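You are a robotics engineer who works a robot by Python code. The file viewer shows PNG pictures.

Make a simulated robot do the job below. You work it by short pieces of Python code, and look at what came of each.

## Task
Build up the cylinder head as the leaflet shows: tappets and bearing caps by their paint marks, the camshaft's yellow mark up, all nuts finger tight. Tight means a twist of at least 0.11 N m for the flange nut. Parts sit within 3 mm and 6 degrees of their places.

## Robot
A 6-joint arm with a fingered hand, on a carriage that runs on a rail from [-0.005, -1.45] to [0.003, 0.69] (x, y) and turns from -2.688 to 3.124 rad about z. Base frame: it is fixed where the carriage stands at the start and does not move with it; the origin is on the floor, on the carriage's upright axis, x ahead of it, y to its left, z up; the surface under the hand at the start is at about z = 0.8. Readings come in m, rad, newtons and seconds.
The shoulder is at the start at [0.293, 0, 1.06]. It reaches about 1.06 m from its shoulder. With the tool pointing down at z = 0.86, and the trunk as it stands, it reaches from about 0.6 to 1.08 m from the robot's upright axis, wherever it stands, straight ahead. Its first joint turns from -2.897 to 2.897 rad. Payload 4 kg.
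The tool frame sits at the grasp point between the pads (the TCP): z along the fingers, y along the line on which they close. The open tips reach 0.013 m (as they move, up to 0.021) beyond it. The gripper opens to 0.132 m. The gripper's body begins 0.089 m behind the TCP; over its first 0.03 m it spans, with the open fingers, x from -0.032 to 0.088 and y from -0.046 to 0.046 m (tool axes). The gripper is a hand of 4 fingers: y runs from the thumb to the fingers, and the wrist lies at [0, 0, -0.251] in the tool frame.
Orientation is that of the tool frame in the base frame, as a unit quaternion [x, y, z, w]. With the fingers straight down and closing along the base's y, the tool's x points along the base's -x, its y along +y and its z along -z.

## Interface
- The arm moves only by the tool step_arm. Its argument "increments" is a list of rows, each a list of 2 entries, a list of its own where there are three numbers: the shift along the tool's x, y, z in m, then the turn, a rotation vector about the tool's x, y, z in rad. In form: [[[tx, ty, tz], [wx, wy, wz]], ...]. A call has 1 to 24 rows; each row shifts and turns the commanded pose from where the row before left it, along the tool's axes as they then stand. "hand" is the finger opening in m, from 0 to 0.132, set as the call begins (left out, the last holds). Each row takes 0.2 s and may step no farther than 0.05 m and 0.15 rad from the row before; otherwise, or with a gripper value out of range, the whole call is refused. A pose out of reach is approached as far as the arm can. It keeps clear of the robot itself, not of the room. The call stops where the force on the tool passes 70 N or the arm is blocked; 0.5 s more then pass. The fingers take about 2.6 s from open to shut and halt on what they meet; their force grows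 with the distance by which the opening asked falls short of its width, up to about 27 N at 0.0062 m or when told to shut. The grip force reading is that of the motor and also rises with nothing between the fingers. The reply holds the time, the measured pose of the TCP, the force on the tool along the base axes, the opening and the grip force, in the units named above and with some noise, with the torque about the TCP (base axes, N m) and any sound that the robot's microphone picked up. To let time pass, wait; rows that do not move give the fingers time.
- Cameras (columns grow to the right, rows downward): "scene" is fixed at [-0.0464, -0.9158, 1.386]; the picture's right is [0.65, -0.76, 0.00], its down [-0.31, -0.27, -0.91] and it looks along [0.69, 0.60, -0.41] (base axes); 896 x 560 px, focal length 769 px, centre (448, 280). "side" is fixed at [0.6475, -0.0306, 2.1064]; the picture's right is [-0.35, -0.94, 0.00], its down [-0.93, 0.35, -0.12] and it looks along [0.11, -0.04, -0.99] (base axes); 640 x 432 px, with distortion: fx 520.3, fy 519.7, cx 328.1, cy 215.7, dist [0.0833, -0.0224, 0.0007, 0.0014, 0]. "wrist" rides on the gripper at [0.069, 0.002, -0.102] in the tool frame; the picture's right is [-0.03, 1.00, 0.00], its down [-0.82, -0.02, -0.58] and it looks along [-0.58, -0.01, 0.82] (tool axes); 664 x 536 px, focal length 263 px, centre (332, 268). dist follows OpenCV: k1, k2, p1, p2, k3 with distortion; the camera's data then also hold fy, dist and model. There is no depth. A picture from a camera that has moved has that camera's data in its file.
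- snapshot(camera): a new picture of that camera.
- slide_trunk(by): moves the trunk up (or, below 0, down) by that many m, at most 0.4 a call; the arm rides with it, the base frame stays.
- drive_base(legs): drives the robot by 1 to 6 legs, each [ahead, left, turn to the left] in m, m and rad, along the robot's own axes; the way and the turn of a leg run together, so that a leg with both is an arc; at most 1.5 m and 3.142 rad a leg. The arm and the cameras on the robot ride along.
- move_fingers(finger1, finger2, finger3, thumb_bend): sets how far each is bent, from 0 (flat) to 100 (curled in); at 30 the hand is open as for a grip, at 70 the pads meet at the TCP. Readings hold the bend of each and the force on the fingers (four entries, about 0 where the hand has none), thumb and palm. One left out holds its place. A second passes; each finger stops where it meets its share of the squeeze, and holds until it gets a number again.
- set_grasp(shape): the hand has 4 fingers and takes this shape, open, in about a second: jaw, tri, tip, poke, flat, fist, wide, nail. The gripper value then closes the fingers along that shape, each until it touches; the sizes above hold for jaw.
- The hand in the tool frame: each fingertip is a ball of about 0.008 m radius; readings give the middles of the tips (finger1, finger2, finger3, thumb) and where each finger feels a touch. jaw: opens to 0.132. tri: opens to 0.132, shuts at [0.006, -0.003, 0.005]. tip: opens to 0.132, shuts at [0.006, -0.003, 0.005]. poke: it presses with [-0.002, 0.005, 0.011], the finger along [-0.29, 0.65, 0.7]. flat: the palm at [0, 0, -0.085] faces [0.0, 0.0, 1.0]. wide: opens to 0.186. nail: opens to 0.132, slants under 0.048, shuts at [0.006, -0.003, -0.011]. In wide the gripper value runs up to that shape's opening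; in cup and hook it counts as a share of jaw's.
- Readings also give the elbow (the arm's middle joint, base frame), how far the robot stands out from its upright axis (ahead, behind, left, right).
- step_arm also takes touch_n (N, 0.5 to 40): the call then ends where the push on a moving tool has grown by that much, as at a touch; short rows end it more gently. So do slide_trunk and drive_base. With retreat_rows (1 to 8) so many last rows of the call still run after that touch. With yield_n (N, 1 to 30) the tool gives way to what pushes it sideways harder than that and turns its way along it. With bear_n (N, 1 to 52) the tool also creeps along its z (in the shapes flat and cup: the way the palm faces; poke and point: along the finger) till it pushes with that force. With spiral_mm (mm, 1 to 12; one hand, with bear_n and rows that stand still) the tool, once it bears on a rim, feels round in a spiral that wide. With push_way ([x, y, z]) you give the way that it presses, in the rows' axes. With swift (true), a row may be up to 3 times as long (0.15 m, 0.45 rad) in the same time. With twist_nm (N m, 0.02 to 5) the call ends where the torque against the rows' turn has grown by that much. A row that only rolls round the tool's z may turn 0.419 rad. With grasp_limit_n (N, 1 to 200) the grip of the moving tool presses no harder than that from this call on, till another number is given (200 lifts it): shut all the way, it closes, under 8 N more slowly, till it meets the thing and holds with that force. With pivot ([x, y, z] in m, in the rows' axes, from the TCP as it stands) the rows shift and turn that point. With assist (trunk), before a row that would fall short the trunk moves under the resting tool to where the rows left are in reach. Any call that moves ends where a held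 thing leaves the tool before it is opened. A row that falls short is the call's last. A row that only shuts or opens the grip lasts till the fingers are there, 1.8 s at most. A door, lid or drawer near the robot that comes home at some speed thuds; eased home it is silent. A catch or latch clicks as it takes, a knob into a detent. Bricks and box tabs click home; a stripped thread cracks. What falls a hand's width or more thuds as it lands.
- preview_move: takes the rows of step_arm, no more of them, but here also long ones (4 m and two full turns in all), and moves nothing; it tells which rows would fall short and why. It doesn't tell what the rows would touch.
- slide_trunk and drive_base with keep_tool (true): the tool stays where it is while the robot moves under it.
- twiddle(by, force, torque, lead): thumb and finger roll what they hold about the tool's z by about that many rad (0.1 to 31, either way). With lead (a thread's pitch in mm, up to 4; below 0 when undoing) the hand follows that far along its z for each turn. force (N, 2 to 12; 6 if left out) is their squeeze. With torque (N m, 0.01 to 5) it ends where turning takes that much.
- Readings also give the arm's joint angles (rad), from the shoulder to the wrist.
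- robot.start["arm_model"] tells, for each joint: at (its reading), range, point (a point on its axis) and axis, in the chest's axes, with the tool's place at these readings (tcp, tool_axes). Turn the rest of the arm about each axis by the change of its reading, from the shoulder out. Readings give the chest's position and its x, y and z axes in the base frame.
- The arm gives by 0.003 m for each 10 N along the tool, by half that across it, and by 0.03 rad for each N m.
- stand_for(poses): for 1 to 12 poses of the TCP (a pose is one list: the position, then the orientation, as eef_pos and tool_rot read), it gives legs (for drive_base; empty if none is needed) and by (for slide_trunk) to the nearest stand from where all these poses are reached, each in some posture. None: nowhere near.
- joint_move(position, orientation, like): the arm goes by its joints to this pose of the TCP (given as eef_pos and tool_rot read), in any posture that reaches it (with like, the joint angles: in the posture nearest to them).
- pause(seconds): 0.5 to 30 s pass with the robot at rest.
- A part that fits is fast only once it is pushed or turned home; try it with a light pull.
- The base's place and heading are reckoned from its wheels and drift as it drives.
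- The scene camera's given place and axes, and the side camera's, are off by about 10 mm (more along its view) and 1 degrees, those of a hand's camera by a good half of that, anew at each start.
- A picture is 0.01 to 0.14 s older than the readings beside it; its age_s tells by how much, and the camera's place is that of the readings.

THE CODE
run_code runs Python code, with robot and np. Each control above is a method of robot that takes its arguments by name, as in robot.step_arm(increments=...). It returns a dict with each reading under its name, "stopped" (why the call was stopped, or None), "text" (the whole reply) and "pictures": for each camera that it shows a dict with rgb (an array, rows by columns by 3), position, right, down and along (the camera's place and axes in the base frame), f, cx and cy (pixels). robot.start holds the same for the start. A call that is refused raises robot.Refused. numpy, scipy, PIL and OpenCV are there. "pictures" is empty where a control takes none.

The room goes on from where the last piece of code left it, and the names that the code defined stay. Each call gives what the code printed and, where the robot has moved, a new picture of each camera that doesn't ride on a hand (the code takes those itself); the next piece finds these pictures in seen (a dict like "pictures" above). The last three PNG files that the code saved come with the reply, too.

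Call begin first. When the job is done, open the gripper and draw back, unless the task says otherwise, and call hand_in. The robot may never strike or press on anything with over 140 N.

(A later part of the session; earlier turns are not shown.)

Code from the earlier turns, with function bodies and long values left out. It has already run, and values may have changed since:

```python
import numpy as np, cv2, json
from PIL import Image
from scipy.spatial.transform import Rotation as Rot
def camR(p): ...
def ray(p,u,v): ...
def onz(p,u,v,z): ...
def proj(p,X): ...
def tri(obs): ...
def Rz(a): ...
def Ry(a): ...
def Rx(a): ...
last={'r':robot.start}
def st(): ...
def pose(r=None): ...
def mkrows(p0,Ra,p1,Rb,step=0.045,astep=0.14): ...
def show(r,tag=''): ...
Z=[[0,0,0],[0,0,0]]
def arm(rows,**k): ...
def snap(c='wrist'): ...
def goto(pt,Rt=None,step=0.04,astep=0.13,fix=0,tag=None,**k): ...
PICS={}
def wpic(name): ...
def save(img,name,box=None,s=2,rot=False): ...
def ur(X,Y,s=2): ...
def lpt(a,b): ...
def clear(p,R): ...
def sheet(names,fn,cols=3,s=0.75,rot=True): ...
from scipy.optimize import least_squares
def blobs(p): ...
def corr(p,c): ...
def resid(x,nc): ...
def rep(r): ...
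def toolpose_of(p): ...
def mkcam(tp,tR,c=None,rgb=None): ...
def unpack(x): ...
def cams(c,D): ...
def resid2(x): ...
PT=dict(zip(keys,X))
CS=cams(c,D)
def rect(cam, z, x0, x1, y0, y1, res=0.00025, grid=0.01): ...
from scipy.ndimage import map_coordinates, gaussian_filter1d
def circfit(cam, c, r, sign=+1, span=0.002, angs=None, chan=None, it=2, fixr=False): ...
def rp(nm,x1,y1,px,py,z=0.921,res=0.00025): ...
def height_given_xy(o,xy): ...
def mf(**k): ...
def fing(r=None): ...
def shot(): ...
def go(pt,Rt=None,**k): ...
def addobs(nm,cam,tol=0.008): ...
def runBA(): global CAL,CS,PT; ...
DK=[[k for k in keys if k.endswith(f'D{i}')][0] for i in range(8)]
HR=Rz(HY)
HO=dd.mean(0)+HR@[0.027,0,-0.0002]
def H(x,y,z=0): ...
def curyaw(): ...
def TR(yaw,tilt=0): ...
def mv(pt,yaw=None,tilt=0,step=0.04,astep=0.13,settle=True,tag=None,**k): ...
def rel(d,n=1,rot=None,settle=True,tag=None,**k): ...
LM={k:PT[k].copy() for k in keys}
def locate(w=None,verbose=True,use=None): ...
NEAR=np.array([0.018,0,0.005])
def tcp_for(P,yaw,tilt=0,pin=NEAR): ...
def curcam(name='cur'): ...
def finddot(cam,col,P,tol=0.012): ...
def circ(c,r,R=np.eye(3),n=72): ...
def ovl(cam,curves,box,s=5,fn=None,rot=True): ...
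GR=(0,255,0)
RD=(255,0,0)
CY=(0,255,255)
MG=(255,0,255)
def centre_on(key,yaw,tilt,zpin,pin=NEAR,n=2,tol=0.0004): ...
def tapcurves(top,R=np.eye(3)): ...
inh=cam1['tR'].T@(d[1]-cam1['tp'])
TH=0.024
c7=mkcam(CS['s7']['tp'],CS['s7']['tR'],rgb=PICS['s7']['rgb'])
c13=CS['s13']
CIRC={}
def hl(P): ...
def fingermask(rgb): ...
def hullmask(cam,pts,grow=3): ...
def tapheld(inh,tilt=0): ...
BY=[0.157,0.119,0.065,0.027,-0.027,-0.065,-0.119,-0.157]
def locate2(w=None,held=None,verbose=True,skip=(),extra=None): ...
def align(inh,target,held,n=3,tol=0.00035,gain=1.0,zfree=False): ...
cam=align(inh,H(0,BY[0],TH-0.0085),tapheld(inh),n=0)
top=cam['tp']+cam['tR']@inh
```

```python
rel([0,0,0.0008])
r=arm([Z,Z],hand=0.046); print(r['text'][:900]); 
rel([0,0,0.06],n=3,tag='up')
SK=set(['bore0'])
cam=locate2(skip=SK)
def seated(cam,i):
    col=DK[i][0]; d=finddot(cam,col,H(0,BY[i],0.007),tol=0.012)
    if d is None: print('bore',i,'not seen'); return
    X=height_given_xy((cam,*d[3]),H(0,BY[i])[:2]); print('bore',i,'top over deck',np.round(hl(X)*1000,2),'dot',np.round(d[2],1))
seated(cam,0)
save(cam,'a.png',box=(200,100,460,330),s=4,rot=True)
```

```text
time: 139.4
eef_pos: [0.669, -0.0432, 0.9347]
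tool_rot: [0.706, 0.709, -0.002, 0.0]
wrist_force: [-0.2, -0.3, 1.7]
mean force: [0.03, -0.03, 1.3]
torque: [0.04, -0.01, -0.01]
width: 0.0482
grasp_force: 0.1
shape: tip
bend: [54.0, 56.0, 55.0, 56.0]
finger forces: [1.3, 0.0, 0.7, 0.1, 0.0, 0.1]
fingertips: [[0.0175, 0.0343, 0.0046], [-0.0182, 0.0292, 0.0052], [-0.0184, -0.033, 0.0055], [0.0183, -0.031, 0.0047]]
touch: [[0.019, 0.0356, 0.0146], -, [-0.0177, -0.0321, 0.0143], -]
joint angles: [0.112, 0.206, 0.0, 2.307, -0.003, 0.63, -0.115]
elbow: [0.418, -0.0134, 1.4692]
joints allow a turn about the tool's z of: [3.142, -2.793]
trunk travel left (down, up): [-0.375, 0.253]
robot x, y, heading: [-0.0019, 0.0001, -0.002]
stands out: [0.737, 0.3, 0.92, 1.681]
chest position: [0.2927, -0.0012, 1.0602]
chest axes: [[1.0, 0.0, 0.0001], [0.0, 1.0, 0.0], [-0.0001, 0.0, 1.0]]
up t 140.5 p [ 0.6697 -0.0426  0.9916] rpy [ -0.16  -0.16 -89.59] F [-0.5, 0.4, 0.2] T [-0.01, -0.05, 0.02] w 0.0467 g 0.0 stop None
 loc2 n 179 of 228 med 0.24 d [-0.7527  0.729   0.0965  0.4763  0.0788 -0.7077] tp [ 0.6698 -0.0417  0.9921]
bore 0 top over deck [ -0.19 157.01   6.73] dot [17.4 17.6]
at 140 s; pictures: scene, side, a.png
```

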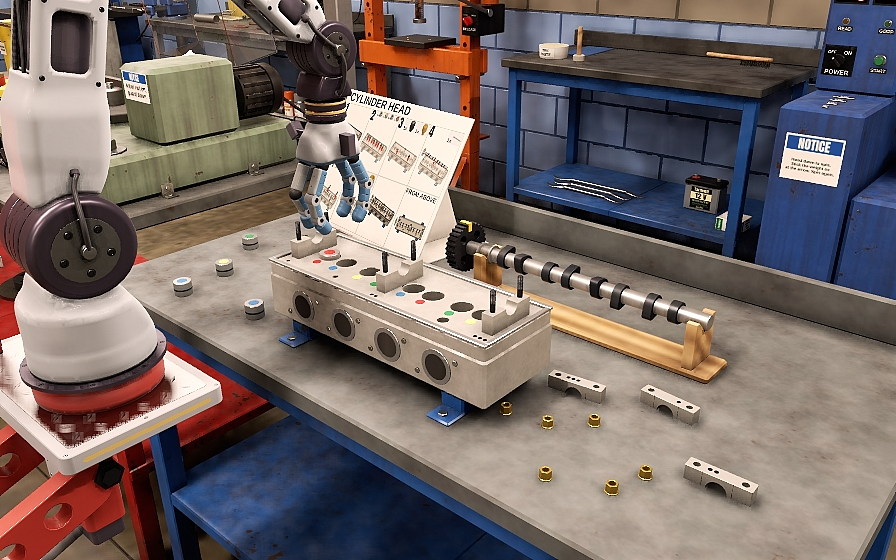

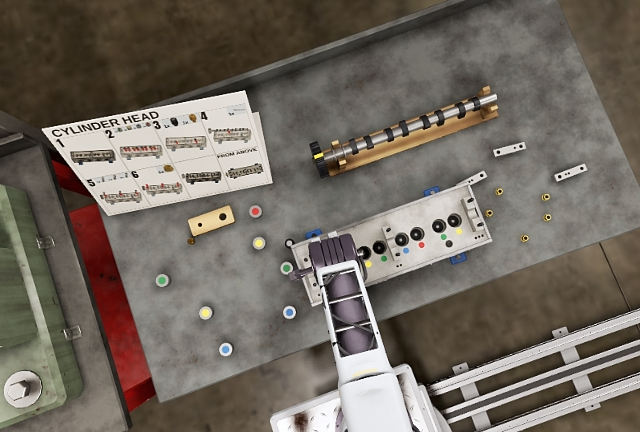

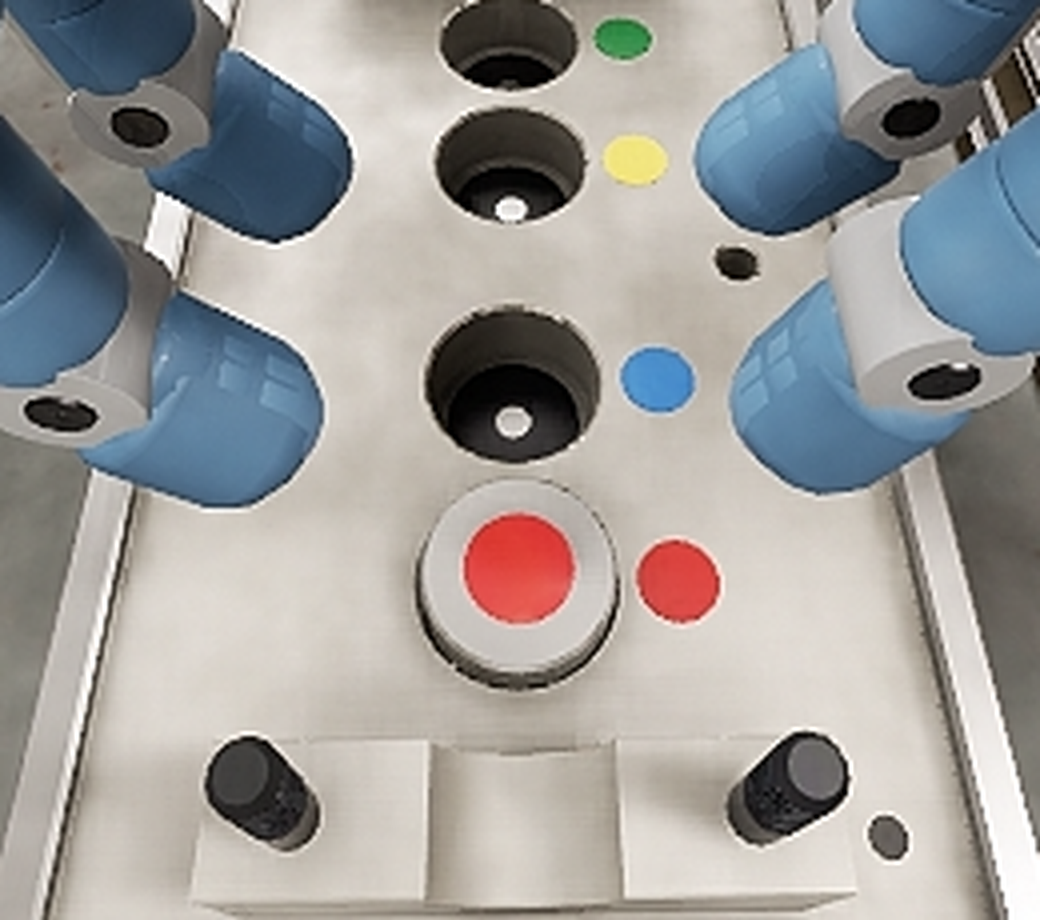

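```python
SAFE=1.035
def must(r):
    if r['stopped']: show(r,'STOP'); raise RuntimeError(r['stopped'])
    return r
def pick_tappet(key,yaw,tilt=0,pin=NEAR,force=16):
    P=LM[key]; p,R=pose()
    if p[2]<SAFE-0.005: must(rel([0,0,SAFE-p[2]],n=int((SAFE-p[2])/0.035)+1,settle=False))
    must(mv(tcp_for([P[0],P[1],SAFE-0.005],yaw,tilt,pin),yaw,tilt,hand=0.046))
    must(mv(tcp_for([P[0],P[1],0.88],yaw,tilt,pin),yaw,tilt))
    must(mv(tcp_for([P[0],P[1],0.845],yaw,tilt,pin),yaw,tilt,touch_n=4))
    centre_on(key,yaw,tilt,0.845,pin,n=1,tol=0.001)
    must(rel([0,0,0.8193-0.845],n=3,touch_n=4))
    cam0=centre_on(key,yaw,tilt,0.8193,pin,n=1,tol=0.0008)
    r=arm([Z],hand=0.0,grasp_limit_n=force); r=arm([Z,Z]); fing()
    X=LM.pop(key); cam1=locate(verbose=False)
    # height of the tool from the view before the grip, which saw the tappet as a landmark
    cam1=mkcam(np.array([*cam1['tp'][:2],cam0['tp'][2]]),cam1['tR'],rgb=cam1['rgb'])
    d=finddot(cam1,key[0],X)
    if d is None: inh=cam0['tR'].T@(X-cam0['tp'])
    else: inh=cam1['tR'].T@(d[1]-cam1['tp'])
    must(rel([0,0,0.03],n=3))
    cam2=curcam(); top=cam2['tp']+cam2['tR']@inh; d2=finddot(cam2,key[0],top)
    print(' in hand',inh*1000,'after lift',None if d2 is None else (np.round(d2[0]*1000,2),np.round(d2[2],1)),last['r']['finger forces'])
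    return inh
def place_tappet(i,inh,yaw,tilt=0,depth=0.0065):
    held=tapheld(inh,tilt); p,R=pose(); sk=SK
    must(rel([0,0,SAFE-p[2]],n=int((SAFE-p[2])/0.035)+1,settle=False))
    must(mv(tcp_for(H(0,BY[i],0.115),yaw,tilt,inh),yaw,tilt))
    align(inh,H(0,BY[i],0.115),held,n=1,tol=0.001)
    must(rel([0,0,-0.03],n=1)); must(rel([0,0,-0.085+TH+0.012],n=4,touch_n=4))
    cam=align(inh,H(0,BY[i],TH+0.008),held,n=1)
    cam=align(inh,H(0,BY[i],TH+0.003),held,n=2,tol=0.0005)
    top=cam['tp']+cam['tR']@inh; d=finddot(cam,DK[i][0],top); print(' in-hand shift',None if d is None else np.round((d[1]-top)*1000,2))
    if d is None or d[0]>0.0008: raise RuntimeError('tappet moved in the hand')
    dz=hl(top)[2]-(TH-depth)
    r=rel([0,0,-dz],n=6,touch_n=12,tag='ins')
    cam=locate2(held=held,verbose=False); top=cam['tp']+cam['tR']@inh; print(' top',hl(top)*1000); fing()
    PICS['ins']=cam
    if r['stopped'] or hl(top)[2]>TH-depth+0.0025: raise RuntimeError('not in')
    arm([Z,Z],hand=0.044); must(rel([0,0,0.03],n=3,touch_n=5)); rel([0,0,0.04],n=1)
    CIRC.pop(f'bore{i}',None); cam=locate2(verbose=False); seated(cam,i); return cam
CIRC.pop('bore0')
inh=pick_tappet('b1',-90)
cam=place_tappet(4,inh,-90)
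save(cam,'a.png',box=(200,100,460,330),s=3,rot=True)
```

```text
Traceback (most recent call last):
  File "code28", line 44, in <module>
    inh=pick_tappet('b1',-90)
  File "code28", line 12, in pick_tappet
    centre_on(key,yaw,tilt,0.845,pin,n=1,tol=0.001)
    ~~~~~~~~~^^^^^^^^^^^^^^^^^^^^^^^^^^^^^^^^^^^^^^
  File "code21", line 29, in centre_on
    e=np.array([d[1][0]-pp[0],d[1][1]-pp[1],zpin-pp[2]]); print(' err mm',e*1000,'dot',np.round(d[2],1),'n',cam['n'])
                ~^^^
TypeError: 'NoneType' object is not subscriptable
at 147 s; pictures: scene, side
```

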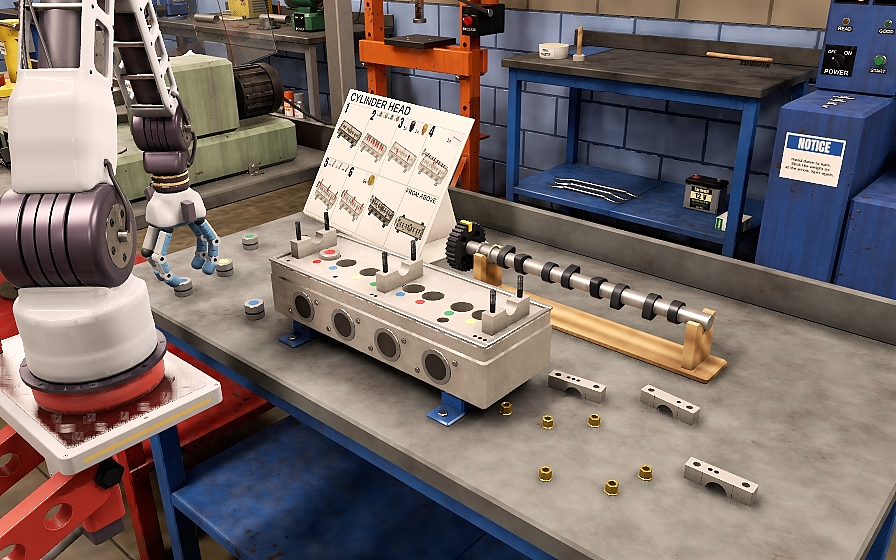

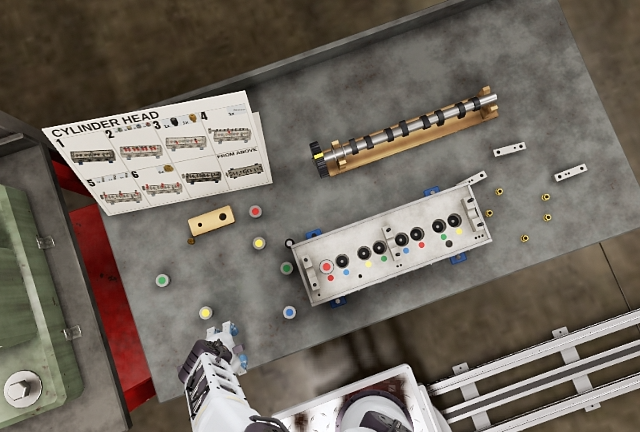

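```python
cam=curcam(); u,v=proj(cam,LM['b1'])[0].astype(int); hsv=cv2.cvtColor(cam['rgb'],cv2.COLOR_RGB2HSV); print(u,v,hsv[v,u-24:u+24:3].tolist()); show(last['r'])
save(cam,'a.png',box=(200,100,460,330),s=3,rot=True)
```

```text
326 209 [[19, 25, 113], [16, 24, 116], [10, 14, 110], [108, 169, 174], [107, 184, 179], [106, 186, 180], [106, 187, 181], [106, 189, 179], [106, 191, 176], [106, 189, 175], [106, 190, 176], [106, 190, 176], [106, 186, 174], [106, 179, 174], [108, 80, 157], [14, 23, 166]]
 t 146.6 p [0.5701 0.2536 0.8519] rpy [ -0.16  -0.   -90.16] F [0.4, 0.5, 0.6] T [-0.02, 0.03, 0.01] w 0.0462 g 0.0 stop None
at 147 s; pictures: a.png
```

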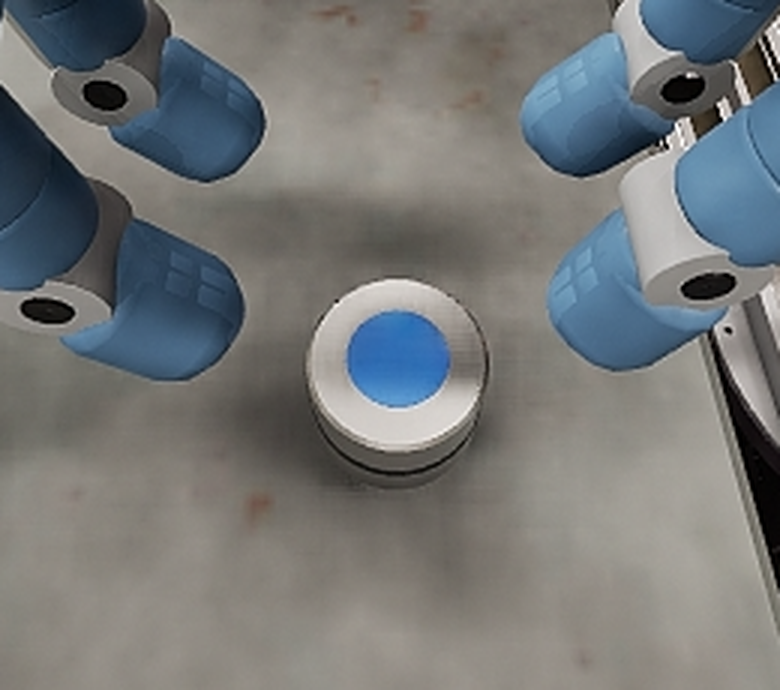

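```python
def blobs(p):
    rgb=p['rgb']; hsv=cv2.cvtColor(rgb,cv2.COLOR_RGB2HSV).astype(int); Hh,S,V=hsv[...,0],hsv[...,1],hsv[...,2]; C=rgb.max(2).astype(int)-rgb.min(2)
    ms={'r':((Hh<8)|(Hh>172))&(C>70),'y':(Hh>21)&(Hh<36)&(C>62),'g':(Hh>55)&(Hh<80)&(C>42),'b':(Hh>98)&(Hh<114)&(C>55)}
    out=[]
    for c,m in ms.items():
        cs,_=cv2.findContours(m.astype(np.uint8),cv2.RETR_EXTERNAL,cv2.CHAIN_APPROX_NONE)
        for k in cs:
            a=cv2.contourArea(k)
            if a<25 or len(k)<10: continue
            if k[:,0,0].min()<=1 or k[:,0,1].min()<=1 or k[:,0,0].max()>=rgb.shape[1]-2 or k[:,0,1].max()>=rgb.shape[0]-2: continue
            (x,y),(A,B),an=cv2.fitEllipse(k)
            kk=k[:,0,:]-[x,y]; t=np.radians(an); q=kk@np.array([[np.cos(t),-np.sin(t)],[np.sin(t),np.cos(t)]])
            res=(np.sqrt((q[:,0]/(A/2))**2+(q[:,1]/(B/2))**2)-1)*min(A,B)/2
            if np.abs(res).max()>1.1: continue
            M=cv2.moments(k); out.append((c,M['m10']/M['m00']+0.5,M['m01']/M['m00']+0.5,a,k[:,0,:]+0.5))
    return out
def grab_tappet(key,yaw,tilt=0,pin=NEAR,force=16):
    centre_on(key,yaw,tilt,0.845,pin,n=1,tol=0.001)
    must(rel([0,0,0.8193-0.845],n=3,touch_n=4))
    cam0=centre_on(key,yaw,tilt,0.8193,pin,n=1,tol=0.0008)
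    r=arm([Z],hand=0.0,grasp_limit_n=force); r=arm([Z,Z]); fing()
    X=LM.pop(key); cam1=locate(verbose=False)
    cam1=mkcam(np.array([*cam1['tp'][:2],cam0['tp'][2]]),cam1['tR'],rgb=cam1['rgb'])
    d=finddot(cam1,key[0],X)
    if d is None: inh=cam0['tR'].T@(X-cam0['tp'])
    else: inh=cam1['tR'].T@(d[1]-cam1['tp'])
    must(rel([0,0,0.03],n=3))
    cam2=curcam(); top=cam2['tp']+cam2['tR']@inh; d2=finddot(cam2,key[0],top)
    print(' in hand',inh*1000,'after lift',None if d2 is None else (np.round(d2[0]*1000,2),np.round(d2[2],1)),last['r']['finger forces'])
    return inh
def pick_tappet(key,yaw,tilt=0,pin=NEAR,force=16):
    P=LM[key]; p,R=pose()
    if p[2]<SAFE-0.005: must(rel([0,0,SAFE-p[2]],n=int((SAFE-p[2])/0.035)+1,settle=False))
    must(mv(tcp_for([P[0],P[1],SAFE-0.005],yaw,tilt,pin),yaw,tilt,hand=0.046))
    must(mv(tcp_for([P[0],P[1],0.88],yaw,tilt,pin),yaw,tilt))
    must(mv(tcp_for([P[0],P[1],0.845],yaw,tilt,pin),yaw,tilt,touch_n=4))
    return grab_tappet(key,yaw,tilt,pin,force)
inh=grab_tappet('b1',-90)
cam=place_tappet(4,inh,-90)
save(cam,'a.png',box=(200,100,460,330),s=3,rot=True)
```

```text
err mm [-0.5658 -0.3548 -1.8146] dot [17.1 17.3] n 4
 err mm [ 0.3679  0.3963 -0.0521] dot [17.2 17.2] n 4
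 err mm [0.44   0.4326 0.297 ] dot [17.3 17.3] n 4
 w 0.0188 g 0.8 tip bend [60.0, 69.0, 71.0, 61.0] tips [[18.2, 24.5, 5.1], [-17.6, 9.2, 5.8], [-18.4, -4.9, 5.0], [18.0, -22.9, 5.5]] ff [0.0, 0.0, 0.0, 0.1, 0.2, 0.0]
 in hand [18.6886  0.7162 -1.7627] after lift (np.float64(0.42), array([17.1, 17.1])) [13.7, 0.0, 0.1, 0.0, 13.7, 0.1]
 align err mm [ 1.81  2.1  -3.9 ] n 98 tilt [ 0.11 -0.28  0.01]
 align err mm [ 0.06  0.47 -0.25] n 106 tilt [-0.04 -0.4  -0.02]
 align err mm [-0.76 -0.72 -3.2 ] n 163 tilt [ 0.09 -0.36 -0.06]
 align err mm [-0.79  0.73  0.31] n 164 tilt [-0.05 -0.43 -0.08]
 align err mm [-0.79  0.73 -4.69] n 164 tilt [-0.05 -0.43 -0.08]
 align err mm [ 0.5   0.73 -0.06] n 167 tilt [-0.04 -0.42 -0.1 ]
 align err mm [ 0.21 -0.52  0.33] n 172 tilt [ 0.   -0.38 -0.15]
 in-hand shift [0.51 0.56 0.  ]
ins t 163.5 p [ 0.6675 -0.2271  0.9357] rpy [  0.41  -0.08 -90.16] F [0.1, -0.8, -0.9] T [0.0, 0.01, -0.02] w 0.0158 g 16.3 stop None
 top [ -0.5392 -26.3589  18.2536]
 w 0.0158 g 16.3 tip bend [62.0, 71.0, 72.0, 63.0] tips [[17.0, 21.6, 4.8], [-17.5, 6.7, 5.1], [-18.4, -3.9, 5.0], [17.8, -19.8, 4.7]] ff [14.1, 0.0, 0.0, 0.0, 14.2, 0.1]
bore 4 top over deck [ -0.06 -27.     7.25] dot [17.1 17.2]
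at 168 s; pictures: scene, side, a.png
```

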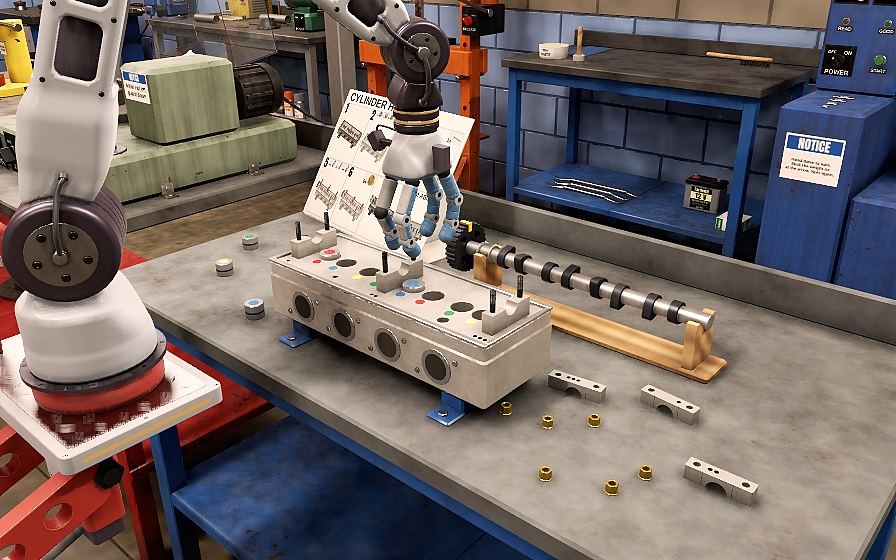

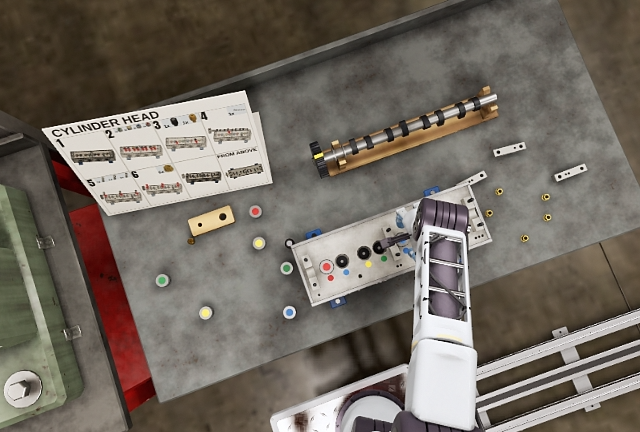

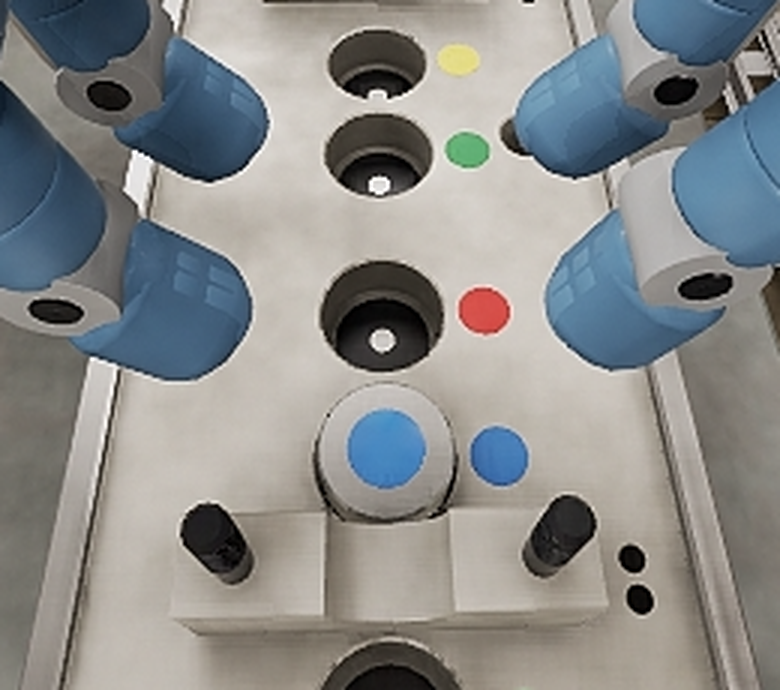

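```python
def shut(force,n=8,**k):
    r=arm([Z],hand=0.0,grasp_limit_n=force,**k); 
    for i in range(n):
        w0=r['width']; r=arm([Z,Z],**k)
        if r['grasp_force']>0.8*min(force,26) and abs(r['width']-w0)<0.0006: break
    return r
def grab_tappet(key,yaw,tilt=0,pin=NEAR,force=16):
    centre_on(key,yaw,tilt,0.845,pin,n=1,tol=0.001)
    must(rel([0,0,0.8193-0.845],n=3,touch_n=4))
    cam0=centre_on(key,yaw,tilt,0.8193,pin,n=1,tol=0.0008)
    shut(force)
    X=LM.pop(key); cam1=locate(verbose=False)
    cam1=mkcam(np.array([*cam1['tp'][:2],cam0['tp'][2]]),cam1['tR'],rgb=cam1['rgb'])
    d=finddot(cam1,key[0],X)
    if d is None: inh=cam0['tR'].T@(X-cam0['tp'])
    else: inh=cam1['tR'].T@(d[1]-cam1['tp'])
    must(rel([0,0,0.03],n=3))
    cam2=curcam(); top=cam2['tp']+cam2['tR']@inh; d2=finddot(cam2,key[0],top)
    print(' in hand',inh*1000,'after lift',None if d2 is None else (np.round(d2[0]*1000,2),np.round(d2[2],1)),last['r']['finger forces'])
    return inh
inh=pick_tappet('g1',-170)
camA=place_tappet(3,inh,-270)
inh=pick_tappet('y2',-170)
camB=place_tappet(7,inh,-270)
Image.fromarray(np.hstack([ovl(c_,[],(200,100,460,330),2) for c_ in (camA,camB)])).save('a.png')
```

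```text
err mm [ 0.1357 -1.9599  3.13  ] dot [16.6 16.8] n 3
 err mm [-0.1223  0.4166  0.124 ] dot [16.3 16.6] n 3
 err mm [-0.5912  0.2788 -1.0736] dot [17.1 17.1] n 3
 err mm [-0.0333 -0.6351  0.2639] dot [17.2 17.3] n 3
 in hand [17.7152  0.6106 -1.6256] after lift (np.float64(0.03), array([17.1, 17.3])) [13.7, 0.1, 0.1, 0.1, 13.7, 0.1]
 align err mm [-0.1  -1.37 -3.81] n 85 tilt [-0.08 -0.12  0.07]
 align err mm [-0.12 -0.19 -0.52] n 81 tilt [-0.25 -0.06  0.06]
 align err mm [-0.07 -0.11 -5.31] n 82 tilt [-0.29 -0.04  0.06]
 align err mm [ 0.37  0.78 -0.33] n 88 tilt [-0.3  -0.1   0.08]
 align err mm [ 0.37  0.78 -5.34] n 90 tilt [-0.3  -0.1   0.09]
 align err mm [ 0.32 -0.8  -0.16] n 88 tilt [-0.28  0.01  0.05]
 align err mm [-0.32 -0.07  0.07] n 91 tilt [-0.29 -0.12  0.09]
 in-hand shift [ 0.21 -0.19  0.  ]
ins t 194.1 p [ 0.669  -0.1371  0.9342] rpy [ 0.    0.32 90.32] F [0.3, 0.5, -0.1] T [0.0, 0.04, -0.01] w 0.0157 g 15.7 stop None
 top [-0.2081 26.5778 16.7835]
 w 0.0157 g 15.7 tip bend [62.0, 71.0, 72.0, 62.0] tips [[17.9, 21.7, 5.8], [-17.3, 6.2, 4.7], [-17.2, -4.3, 5.0], [17.7, -20.7, 4.7]] ff [14.3, 0.1, 0.0, 0.0, 14.5, 0.0]
bore 3 top over deck [ 0.03 27.    6.72] dot [17.4 17.5]
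 err mm [-1.014  -1.3295  0.4749] dot [17.3 17.5] n 2
 err mm [-0.6879  0.1331 -0.2648] dot [17.4 17.4] n 2
 err mm [0.1291 1.3029 0.4367] dot [17.6 17.8] n 2
 err mm [ 0.2364  0.0044 -0.82  ] dot [17.6 18. ] n 2
 in hand [17.8442 -0.4496 -0.584 ] after lift (np.float64(0.02), array([17.6, 18. ])) [13.8, 0.0, 0.1, 0.0, 13.8, 0.1]
 align err mm [ 4.79 -2.04 -0.96] n 87 tilt [-0.12 -0.23  0.14]
 align err mm [-0.27  0.83 -0.36] n 86 tilt [-0.12 -0.24  0.1 ]
 align err mm [-1.02  0.43 -2.7 ] n 126 tilt [-0.11 -0.27  0.14]
 align err mm [ 0.36  0.35 -0.36] n 139 tilt [-0.15 -0.25  0.13]
 align err mm [ 0.36  0.34 -5.36] n 137 tilt [-0.15 -0.25  0.13]
 align err mm [0.27 0.42 0.59] n 135 tilt [-0.09 -0.22  0.12]
 align err mm [-0.43 -0.35 -1.04] n 131 tilt [-0.11 -0.25  0.13]
 in-hand shift [-0.2  -0.07  0.  ]
ins t 224.5 p [ 0.6692 -0.3208  0.9351] rpy [-0.24  0.08 89.68] F [0.6, -1.0, -1.1] T [0.0, 0.04, -0.01] w 0.019 g 16.2 stop None
 top [   0.3407 -156.5361   16.4522]
 w 0.019 g 16.2 tip bend [62.0, 72.0, 72.0, 61.0] tips [[18.3, 20.9, 5.3], [-18.2, 5.9, 3.5], [-18.5, -5.8, 3.6], [18.2, -20.0, 3.7]] ff [15.0, 0.0, 0.0, 0.1, 14.9, 0.1]
bore 7 top over deck [   0.46 -157.04    8.31] dot [17.8 18.1]
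at 229 s; pictures: scene, side, a.png
```

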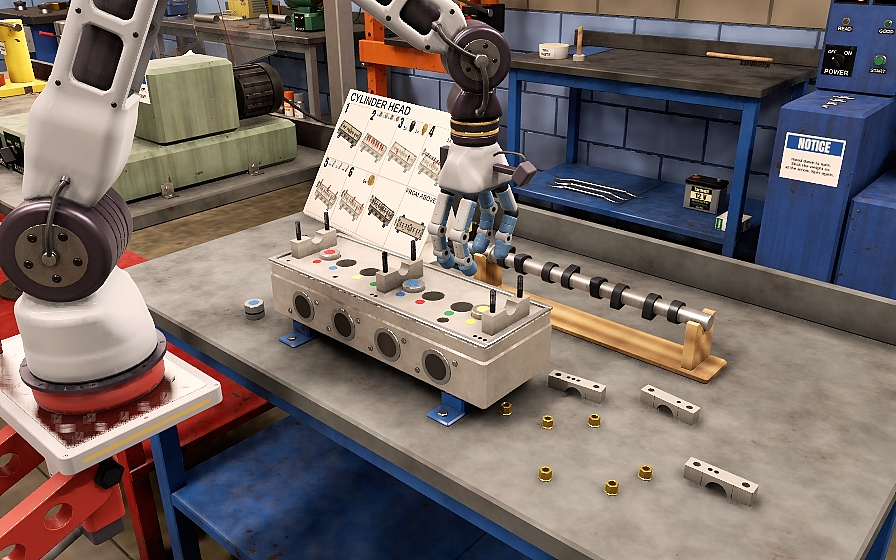

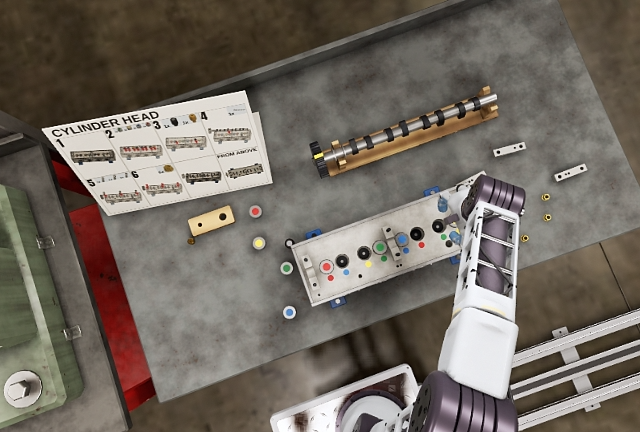

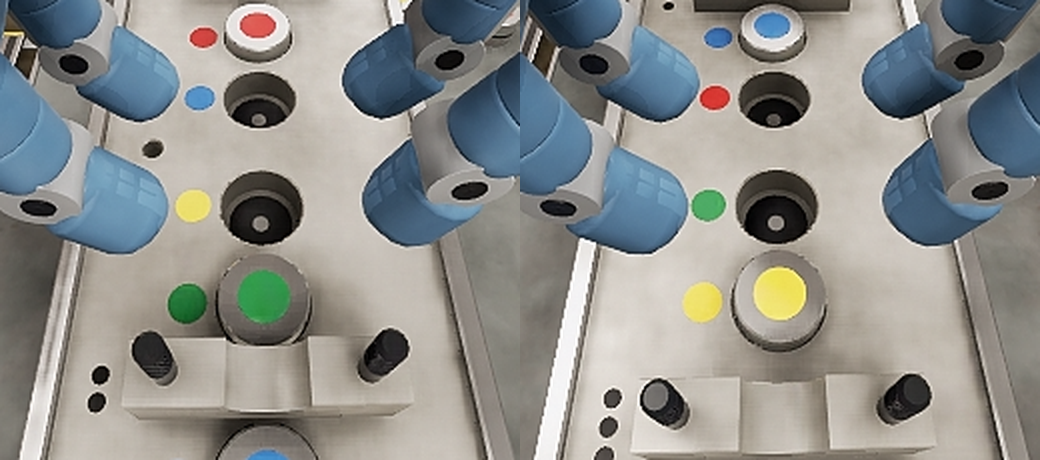

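```python
inh=pick_tappet('b2',-90,-12)
camA=place_tappet(1,inh,-90,-12,depth=0.0055)
inh=pick_tappet('y1',-90,-14)
camB=place_tappet(2,inh,-90,-14,depth=0.0055)
Image.fromarray(np.hstack([ovl(c_,[],(200,100,460,330),2) for c_ in (camA,camB)])).save('a.png')
```

```text
err mm [ 0.8379 -1.4562 -1.9486] dot [17.  17.3] n 2
 err mm [0.1458 0.8391 0.2667] dot [17.1 17.2] n 2
 err mm [ 1.2482 -0.4748  1.2812] dot [17.1 17.3] n 1
 err mm [-0.672   0.2363 -0.2815] dot [16.9 17. ] n 1
 in hand [16.7894 -0.3764 -0.848 ] after lift (np.float64(0.11), array([17.1, 17.3])) [15.0, 0.0, 0.0, 0.1, 15.2, 0.0]
 align err mm [-1.57 -0.92 -0.74] n 71 tilt [-12.17  -0.34  -0.03]
 align err mm [-0.91 -0.26 -0.96] n 67 tilt [-12.27  -0.34  -0.07]
 align err mm [-0.9  -0.71 -4.75] n 72 tilt [-12.28  -0.33   0.08]
 align err mm [ 0.73 -0.79 -0.48] n 51 tilt [-12.29  -0.37  -0.06]
 align err mm [ 0.73 -0.79 -5.49] n 52 tilt [-12.29  -0.37  -0.06]
 align err mm [-0.34  0.34  0.81] n 43 tilt [-12.27  -0.32  -0.03]
 in-hand shift [-0.01  0.06  0.  ]
ins t 253.8 p [ 0.6691 -0.0813  0.9415] rpy [  0.33 -12.18 -90.04] F [0.1, 2.2, -0.7] T [0.02, -0.01, -0.02] w 0.0173 g 15.5 stop None
 top [ -0.3963 117.7004  19.0288]
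 w 0.0173 g 15.5 tip bend [63.0, 71.0, 71.0, 62.0] tips [[17.8, 20.0, 5.1], [-17.7, 5.0, 4.3], [-18.4, -5.2, 3.3], [17.9, -20.7, 5.4]] ff [16.2, 0.0, 0.0, 0.0, 15.7, 0.0]
bore 1 top over deck [  0.15 119.     6.67] dot [17.  17.2]
 err mm [ 0.7035  0.1512 -3.2743] dot [17.4 17.5] n 1
 err mm [-0.863  -0.04    0.9437] dot [17.3 17.4] n 1
 err mm [-1.2454 -0.0199  2.8579] dot [17.1 17.5] n 1
 err mm [-0.6071  0.4142 -0.7236] dot [17.4 17.4] n 1
 in hand [16.5803  0.6287 -0.1717] after lift (np.float64(0.05), array([17.6, 17.7])) [12.9, 0.0, 0.0, 0.0, 12.9, 0.1]
 align err mm [-1.08 -0.36  1.98] n 75 tilt [-14.    -0.18   0.07]
 align err mm [ 0.42 -0.4   0.15] n 79 tilt [-14.06  -0.14   0.06]
 align err mm [ 0.76  0.48 -5.29] n 76 tilt [-14.11  -0.11   0.1 ]
 align err mm [-0.24 -0.22  0.8 ] n 81 tilt [-14.09  -0.1    0.09]
 align err mm [-0.24 -0.22 -4.2 ] n 83 tilt [-14.09  -0.1    0.09]
 align err mm [-0.07  0.01  0.18] n 96 tilt [-14.18  -0.12   0.13]
 in-hand shift [ 0.13 -0.07  0.  ]
ins t 279.0 p [ 0.6689 -0.1337  0.9451] rpy [  0.23 -14.05 -89.86] F [0.0, -3.2, 5.4] T [0.07, 0.01, 0.02] w 0.0195 g 16.2 stop None
 top [-0.3219 64.7843 21.5259]
 w 0.0195 g 16.2 tip bend [62.0, 72.0, 71.0, 62.0] tips [[17.7, 22.6, 4.6], [-17.9, 4.5, 4.4], [-17.5, -4.5, 4.2], [17.5, -19.5, 3.8]] ff [14.1, 0.0, 0.0, 0.0, 13.8, 0.0]
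Traceback (most recent call last):
  File "code32", line 5, in <module>
    camB=place_tappet(2,inh,-90,-14,depth=0.0055)
  File "code28", line 40, in place_tappet
    if r['stopped'] or hl(top)[2]>TH-depth+0.0025: raise RuntimeError('not in')
                                                   ^^^^^^^^^^^^^^^^^^^^^^^^^^^^
RuntimeError: not in
at 279 s; pictures: scene, side
```

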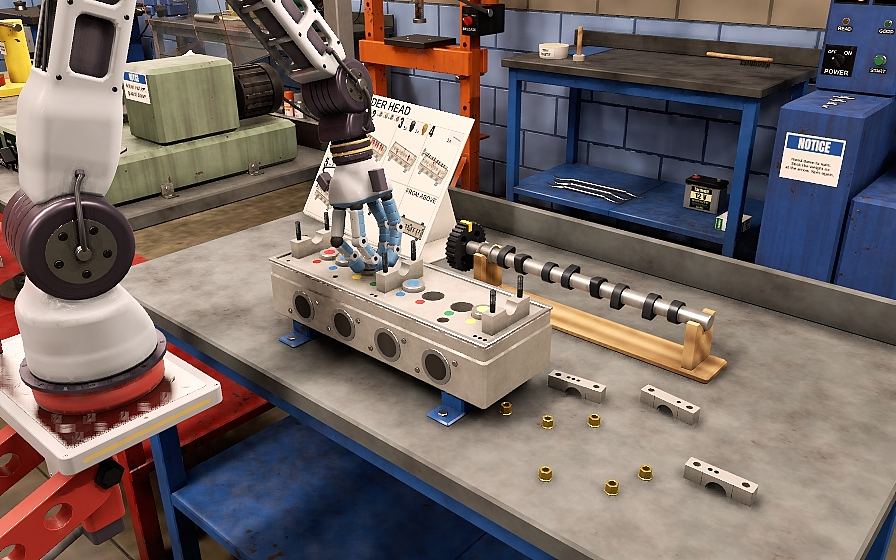

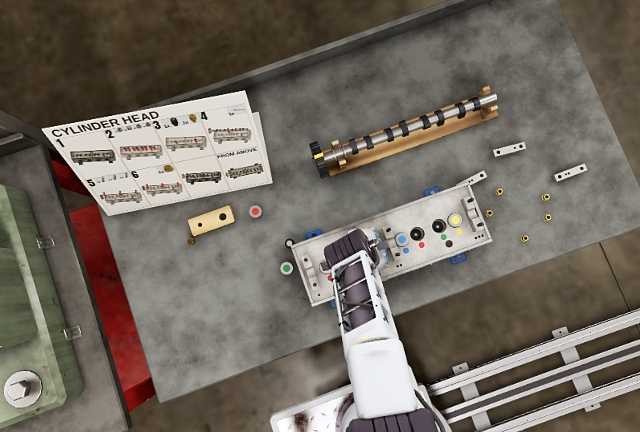

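```python
cam=PICS['ins']; top=cam['tp']+cam['tR']@inh; d=finddot(cam,'y',top); print(d[1]-top,d[2])
r=arm([Z,Z,Z]); print(r['mean force'],r.get('touch'))
ovl(cam,tapcurves(top)+[(circ(c,r),RD) for c,r,k in CIRC.values()],(230,160,430,330),5,'a.png'); None
```

```text
[ 0.0001 -0.0015  0.    ] (17.113685607910156, 17.772750854492188)
[0.03, -3.66, 5.01] [[0.0193, 0.0166, 0.0038], None, None, [0.0179, -0.0152, 0.0046]]
at 280 s; pictures: scene, side, a.png
```

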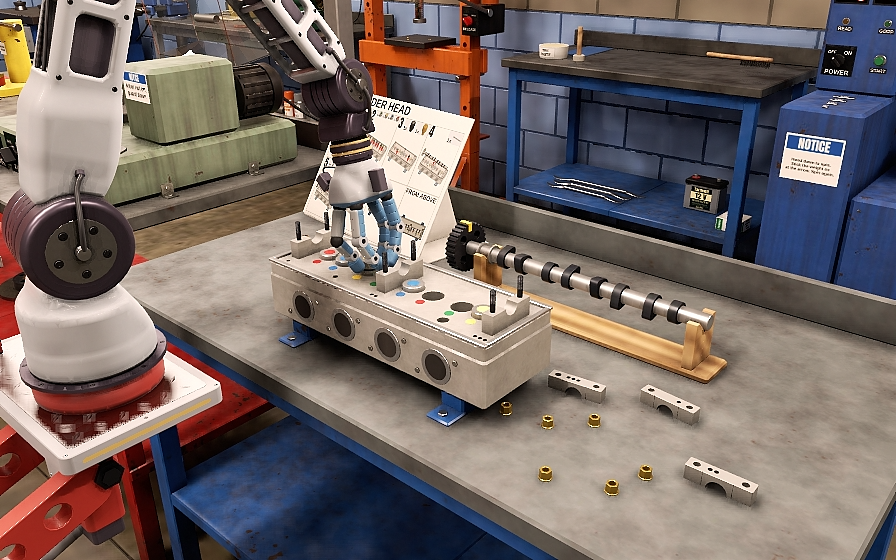

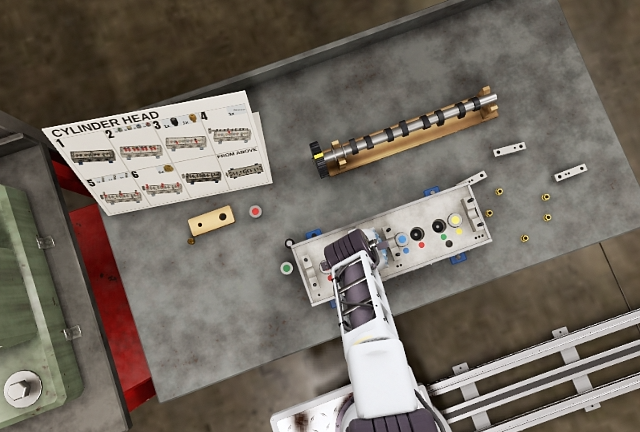

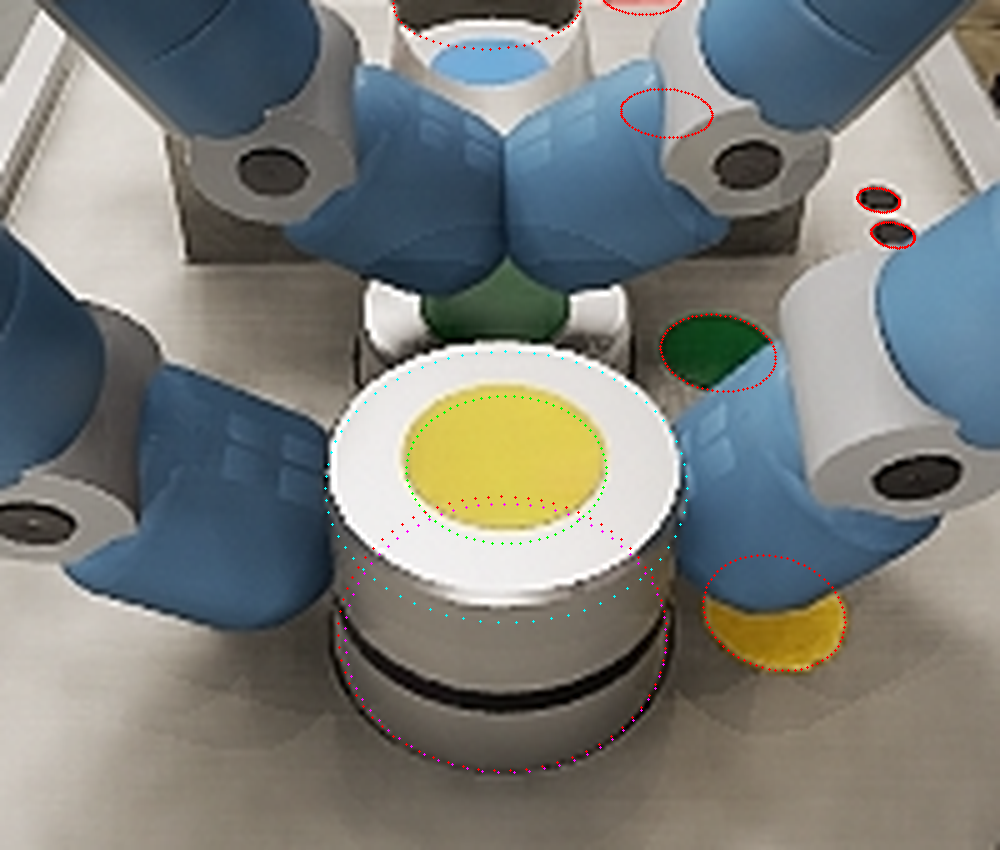

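```python
rel([0,0,0.008],n=4,tag='out')
def edgefit(cam,model,x0,prior,iters=((4,1.0),(2.5,0.5),(1.5,0.3),(1.5,0.3)),mask=None,thr=12):
    # model(x) -> list of (points, outward 3D directions, tangents, channel image, sign)
    x=np.array(x0,float)
    for span,fs in iters:
        M=model(x); T_=[];N_=[];OK=[]
        for P,O,T,img,sg in M:
            uv=proj(cam,P); t=proj(cam,P+T*1e-4)-uv; t/=np.linalg.norm(t,axis=1)[:,None]; nn=np.stack([t[:,1],-t[:,0]],1)
            nn*=np.sign((nn*(proj(cam,P+O*1e-4)-uv)).sum(1))[:,None]
            ss=np.arange(-span-0.5,span+0.51,0.125); Q=uv[:,None]+nn[:,None]*ss[None,:,None]-0.5
            d=gaussian_filter1d(map_coordinates(img,[Q[...,1],Q[...,0]],order=1,mode='nearest'),4,axis=1,order=1,mode='nearest')*8
            d=np.abs(d) if sg==0 else d*sg
            j=d.argmax(1); ok=(j>2)&(j<len(ss)-3)&(d.max(1)>thr)&(uv[:,0]>3)&(uv[:,0]<660)&(uv[:,1]>3)&(uv[:,1]<532)
            if mask is not None: ok[ok]&=~mask[uv[ok,1].astype(int),uv[ok,0].astype(int)]
            T_.append(uv+nn*ss[j][:,None]);N_.append(nn);OK.append(ok)
        T_=np.vstack(T_);N_=np.vstack(N_);OK=np.concatenate(OK)
        def e_(x): return (((proj(cam,np.vstack([m[0] for m in model(x)]))-T_)*N_).sum(1))[OK]
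        def f(x):
            e=e_(x)/fs; return np.concatenate([np.sign(e)*np.sqrt(np.log1p(e*e))*0.6,(x-x0)/np.array(prior)])
        x=least_squares(f,x,x_scale=np.array(prior)).x
    e=np.abs(e_(x)); return x,(int((e<0.4).sum()),int(OK.sum()),round(float(np.median(e)),2) if len(e) else None)
def arc(c,r,R,a0=0,a1=360,n=30):
    a=np.radians(np.linspace(a0,a1,n,endpoint=(a1-a0<360))); o=np.stack([np.cos(a),np.sin(a),0*a],1)@R.T; t=np.stack([-np.sin(a),np.cos(a),0*a],1)@R.T
    return c+r*o,o,t
def tapmodel(cam,top,G):
    g=cam['rgb'].astype(float); gray=g.mean(2); sat=g.max(2)-g.min(2); v=cam['position']-top; az=np.degrees(np.arctan2(v[1],v[0]))
    def model(x):
        R=Rot.from_rotvec([x[3],x[4],0]).as_matrix(); up=R[:,2]; c=top+x[:3]; G_=G if len(x)==5 else x[5:]
        M=[(*arc(c,G_[0],R),sat,-1)]
        for dz,sg in((G_[1],-1),(G_[2],1)):
            P,o,t=arc(c-up*dz,0.016,R,az-65,az+65,24); M.append((P,-np.tile(up,(len(P),1)),t,gray,sg))
        return M
    return model
# learn the tappet's marks from one that stands on the bench
c0=CS['s2']; x,q=edgefit(c0,tapmodel(c0,PT['g2'],None),[0,0,0,0,0,0.0088,0.011,0.0135],[3e-4,3e-4,1e-4,1e-4,1e-4,1e-3,3e-3,3e-3]); print(x*1000,q)
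c0=CS['s0']; x,q=edgefit(c0,tapmodel(c0,PT['r1'],None),[0,0,0,0,0,0.0088,0.011,0.0135],[3e-4,3e-4,1e-4,1e-4,1e-4,1e-3,3e-3,3e-3]); print(x*1000,q)
G=x[5:].copy()
cam=locate2(held=tapheld(inh,-14)); top=cam['tp']+cam['tR']@inh; top=finddot(cam,'y',top)[1]
x,q=edgefit(cam,tapmodel(cam,top,G),np.zeros(5),[2e-3,2e-3,1e-3,0.1,0.1]); print(x*1000,np.degrees(x[3:]),q)
Rt=Rot.from_rotvec([x[3],x[4],0]).as_matrix(); top=top+x[:3]; print(hl(top)*1000,hl(top-Rt[:,2]*TH)*1000)
ovl(cam,tapcurves(top,Rt)+[(circ(c,r),RD) for c,r,k in CIRC.values()],(270,160,390,280),7,'a.png'); None
```

```text
out t 280.8 p [ 0.6691 -0.1322  0.9509] rpy [  0.14 -14.14 -89.77] F [0.2, -0.6, 0.3] T [-0.04, 0.0, 0.01] w 0.0195 g 15.9 stop None
[-0.0376 -0.0851  0.009   0.0001  0.0002  8.321  11.8504 14.921 ] (77, 78, 0.12)
[ 0.1796  0.0093  0.0086  0.0001  0.0003  8.8854  1.3114 15.9311] (72, 78, 0.12)
 loc2 n 107 of 134 med 0.25 d [-0.0212  0.493  -0.0482 -0.2196  0.0905  0.9238] tp [ 0.6695 -0.1323  0.9501]
[  0.0277   0.1307   0.1974 -24.0412  -9.0896] [-1.3775 -0.5208] (63, 67, 0.12)
[ 0.4456 66.3001 27.1431] [ 0.6664 65.7241  3.151 ]
at 281 s; pictures: scene, side, a.png
```

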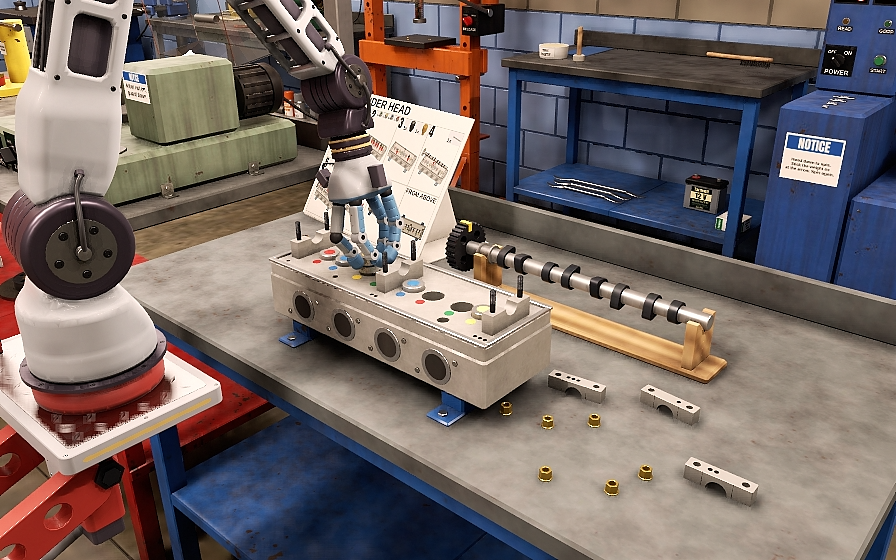

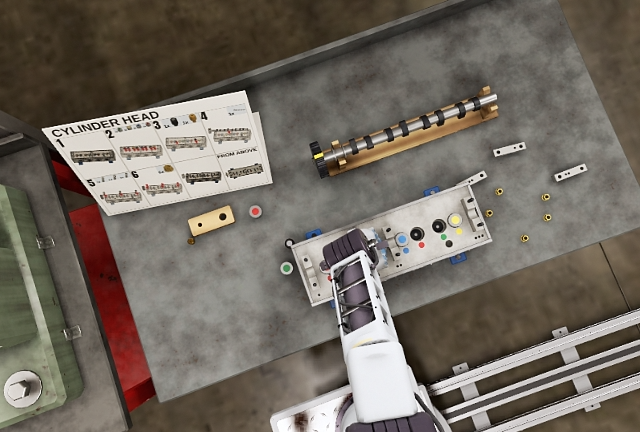

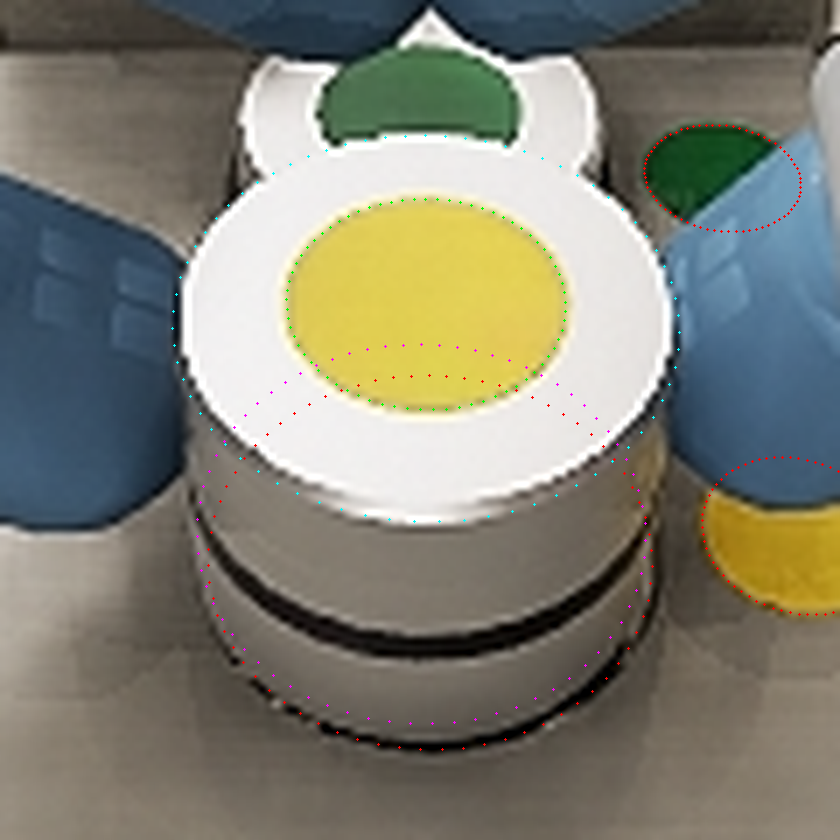

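```python
G=np.array([0.0088,0.0118,0.0148]); TH=0.0263
def tapcurves(top,R=np.eye(3)):
    up=R[:,2]; return [(circ(top,0.0088,R),GR),(circ(top-up*0.001,0.016,R),CY),(circ(top-up*0.0133,0.016,R),GR),(circ(top-up*0.0255,0.016,R),MG)]
def fittap(cam,col,top):
    top=finddot(cam,col,top)[1]
    x,q=edgefit(cam,tapmodel(cam,top,G),np.zeros(5),[2e-3,2e-3,1e-3,0.1,0.1],iters=((3,1.0),(2,0.5),(1.5,0.3),(1.5,0.3)))
    Rt=Rot.from_rotvec([x[3],x[4],0]).as_matrix(); top=top+x[:3]; bot=top-Rt[:,2]*TH
    print(' tappet tilt',np.round(np.degrees(x[3:]),2),q,'top',np.round(hl(top)*1000,2),'bottom',np.round(hl(bot)*1000,2)); return top,Rt,bot
top,Rt,bot=fittap(cam,'y',cam['tp']+cam['tR']@inh)
ovl(cam,tapcurves(top,Rt)+[(circ(c,r),RD) for c,r,k in CIRC.values()],(270,160,390,280),7,'a.png'); None
```

```text
tappet tilt [-1.   -0.48] (75, 78, 0.12) top [ 0.49 67.71 28.56] bottom [ 0.71 67.26  2.26]
at 281 s; pictures: a.png
```

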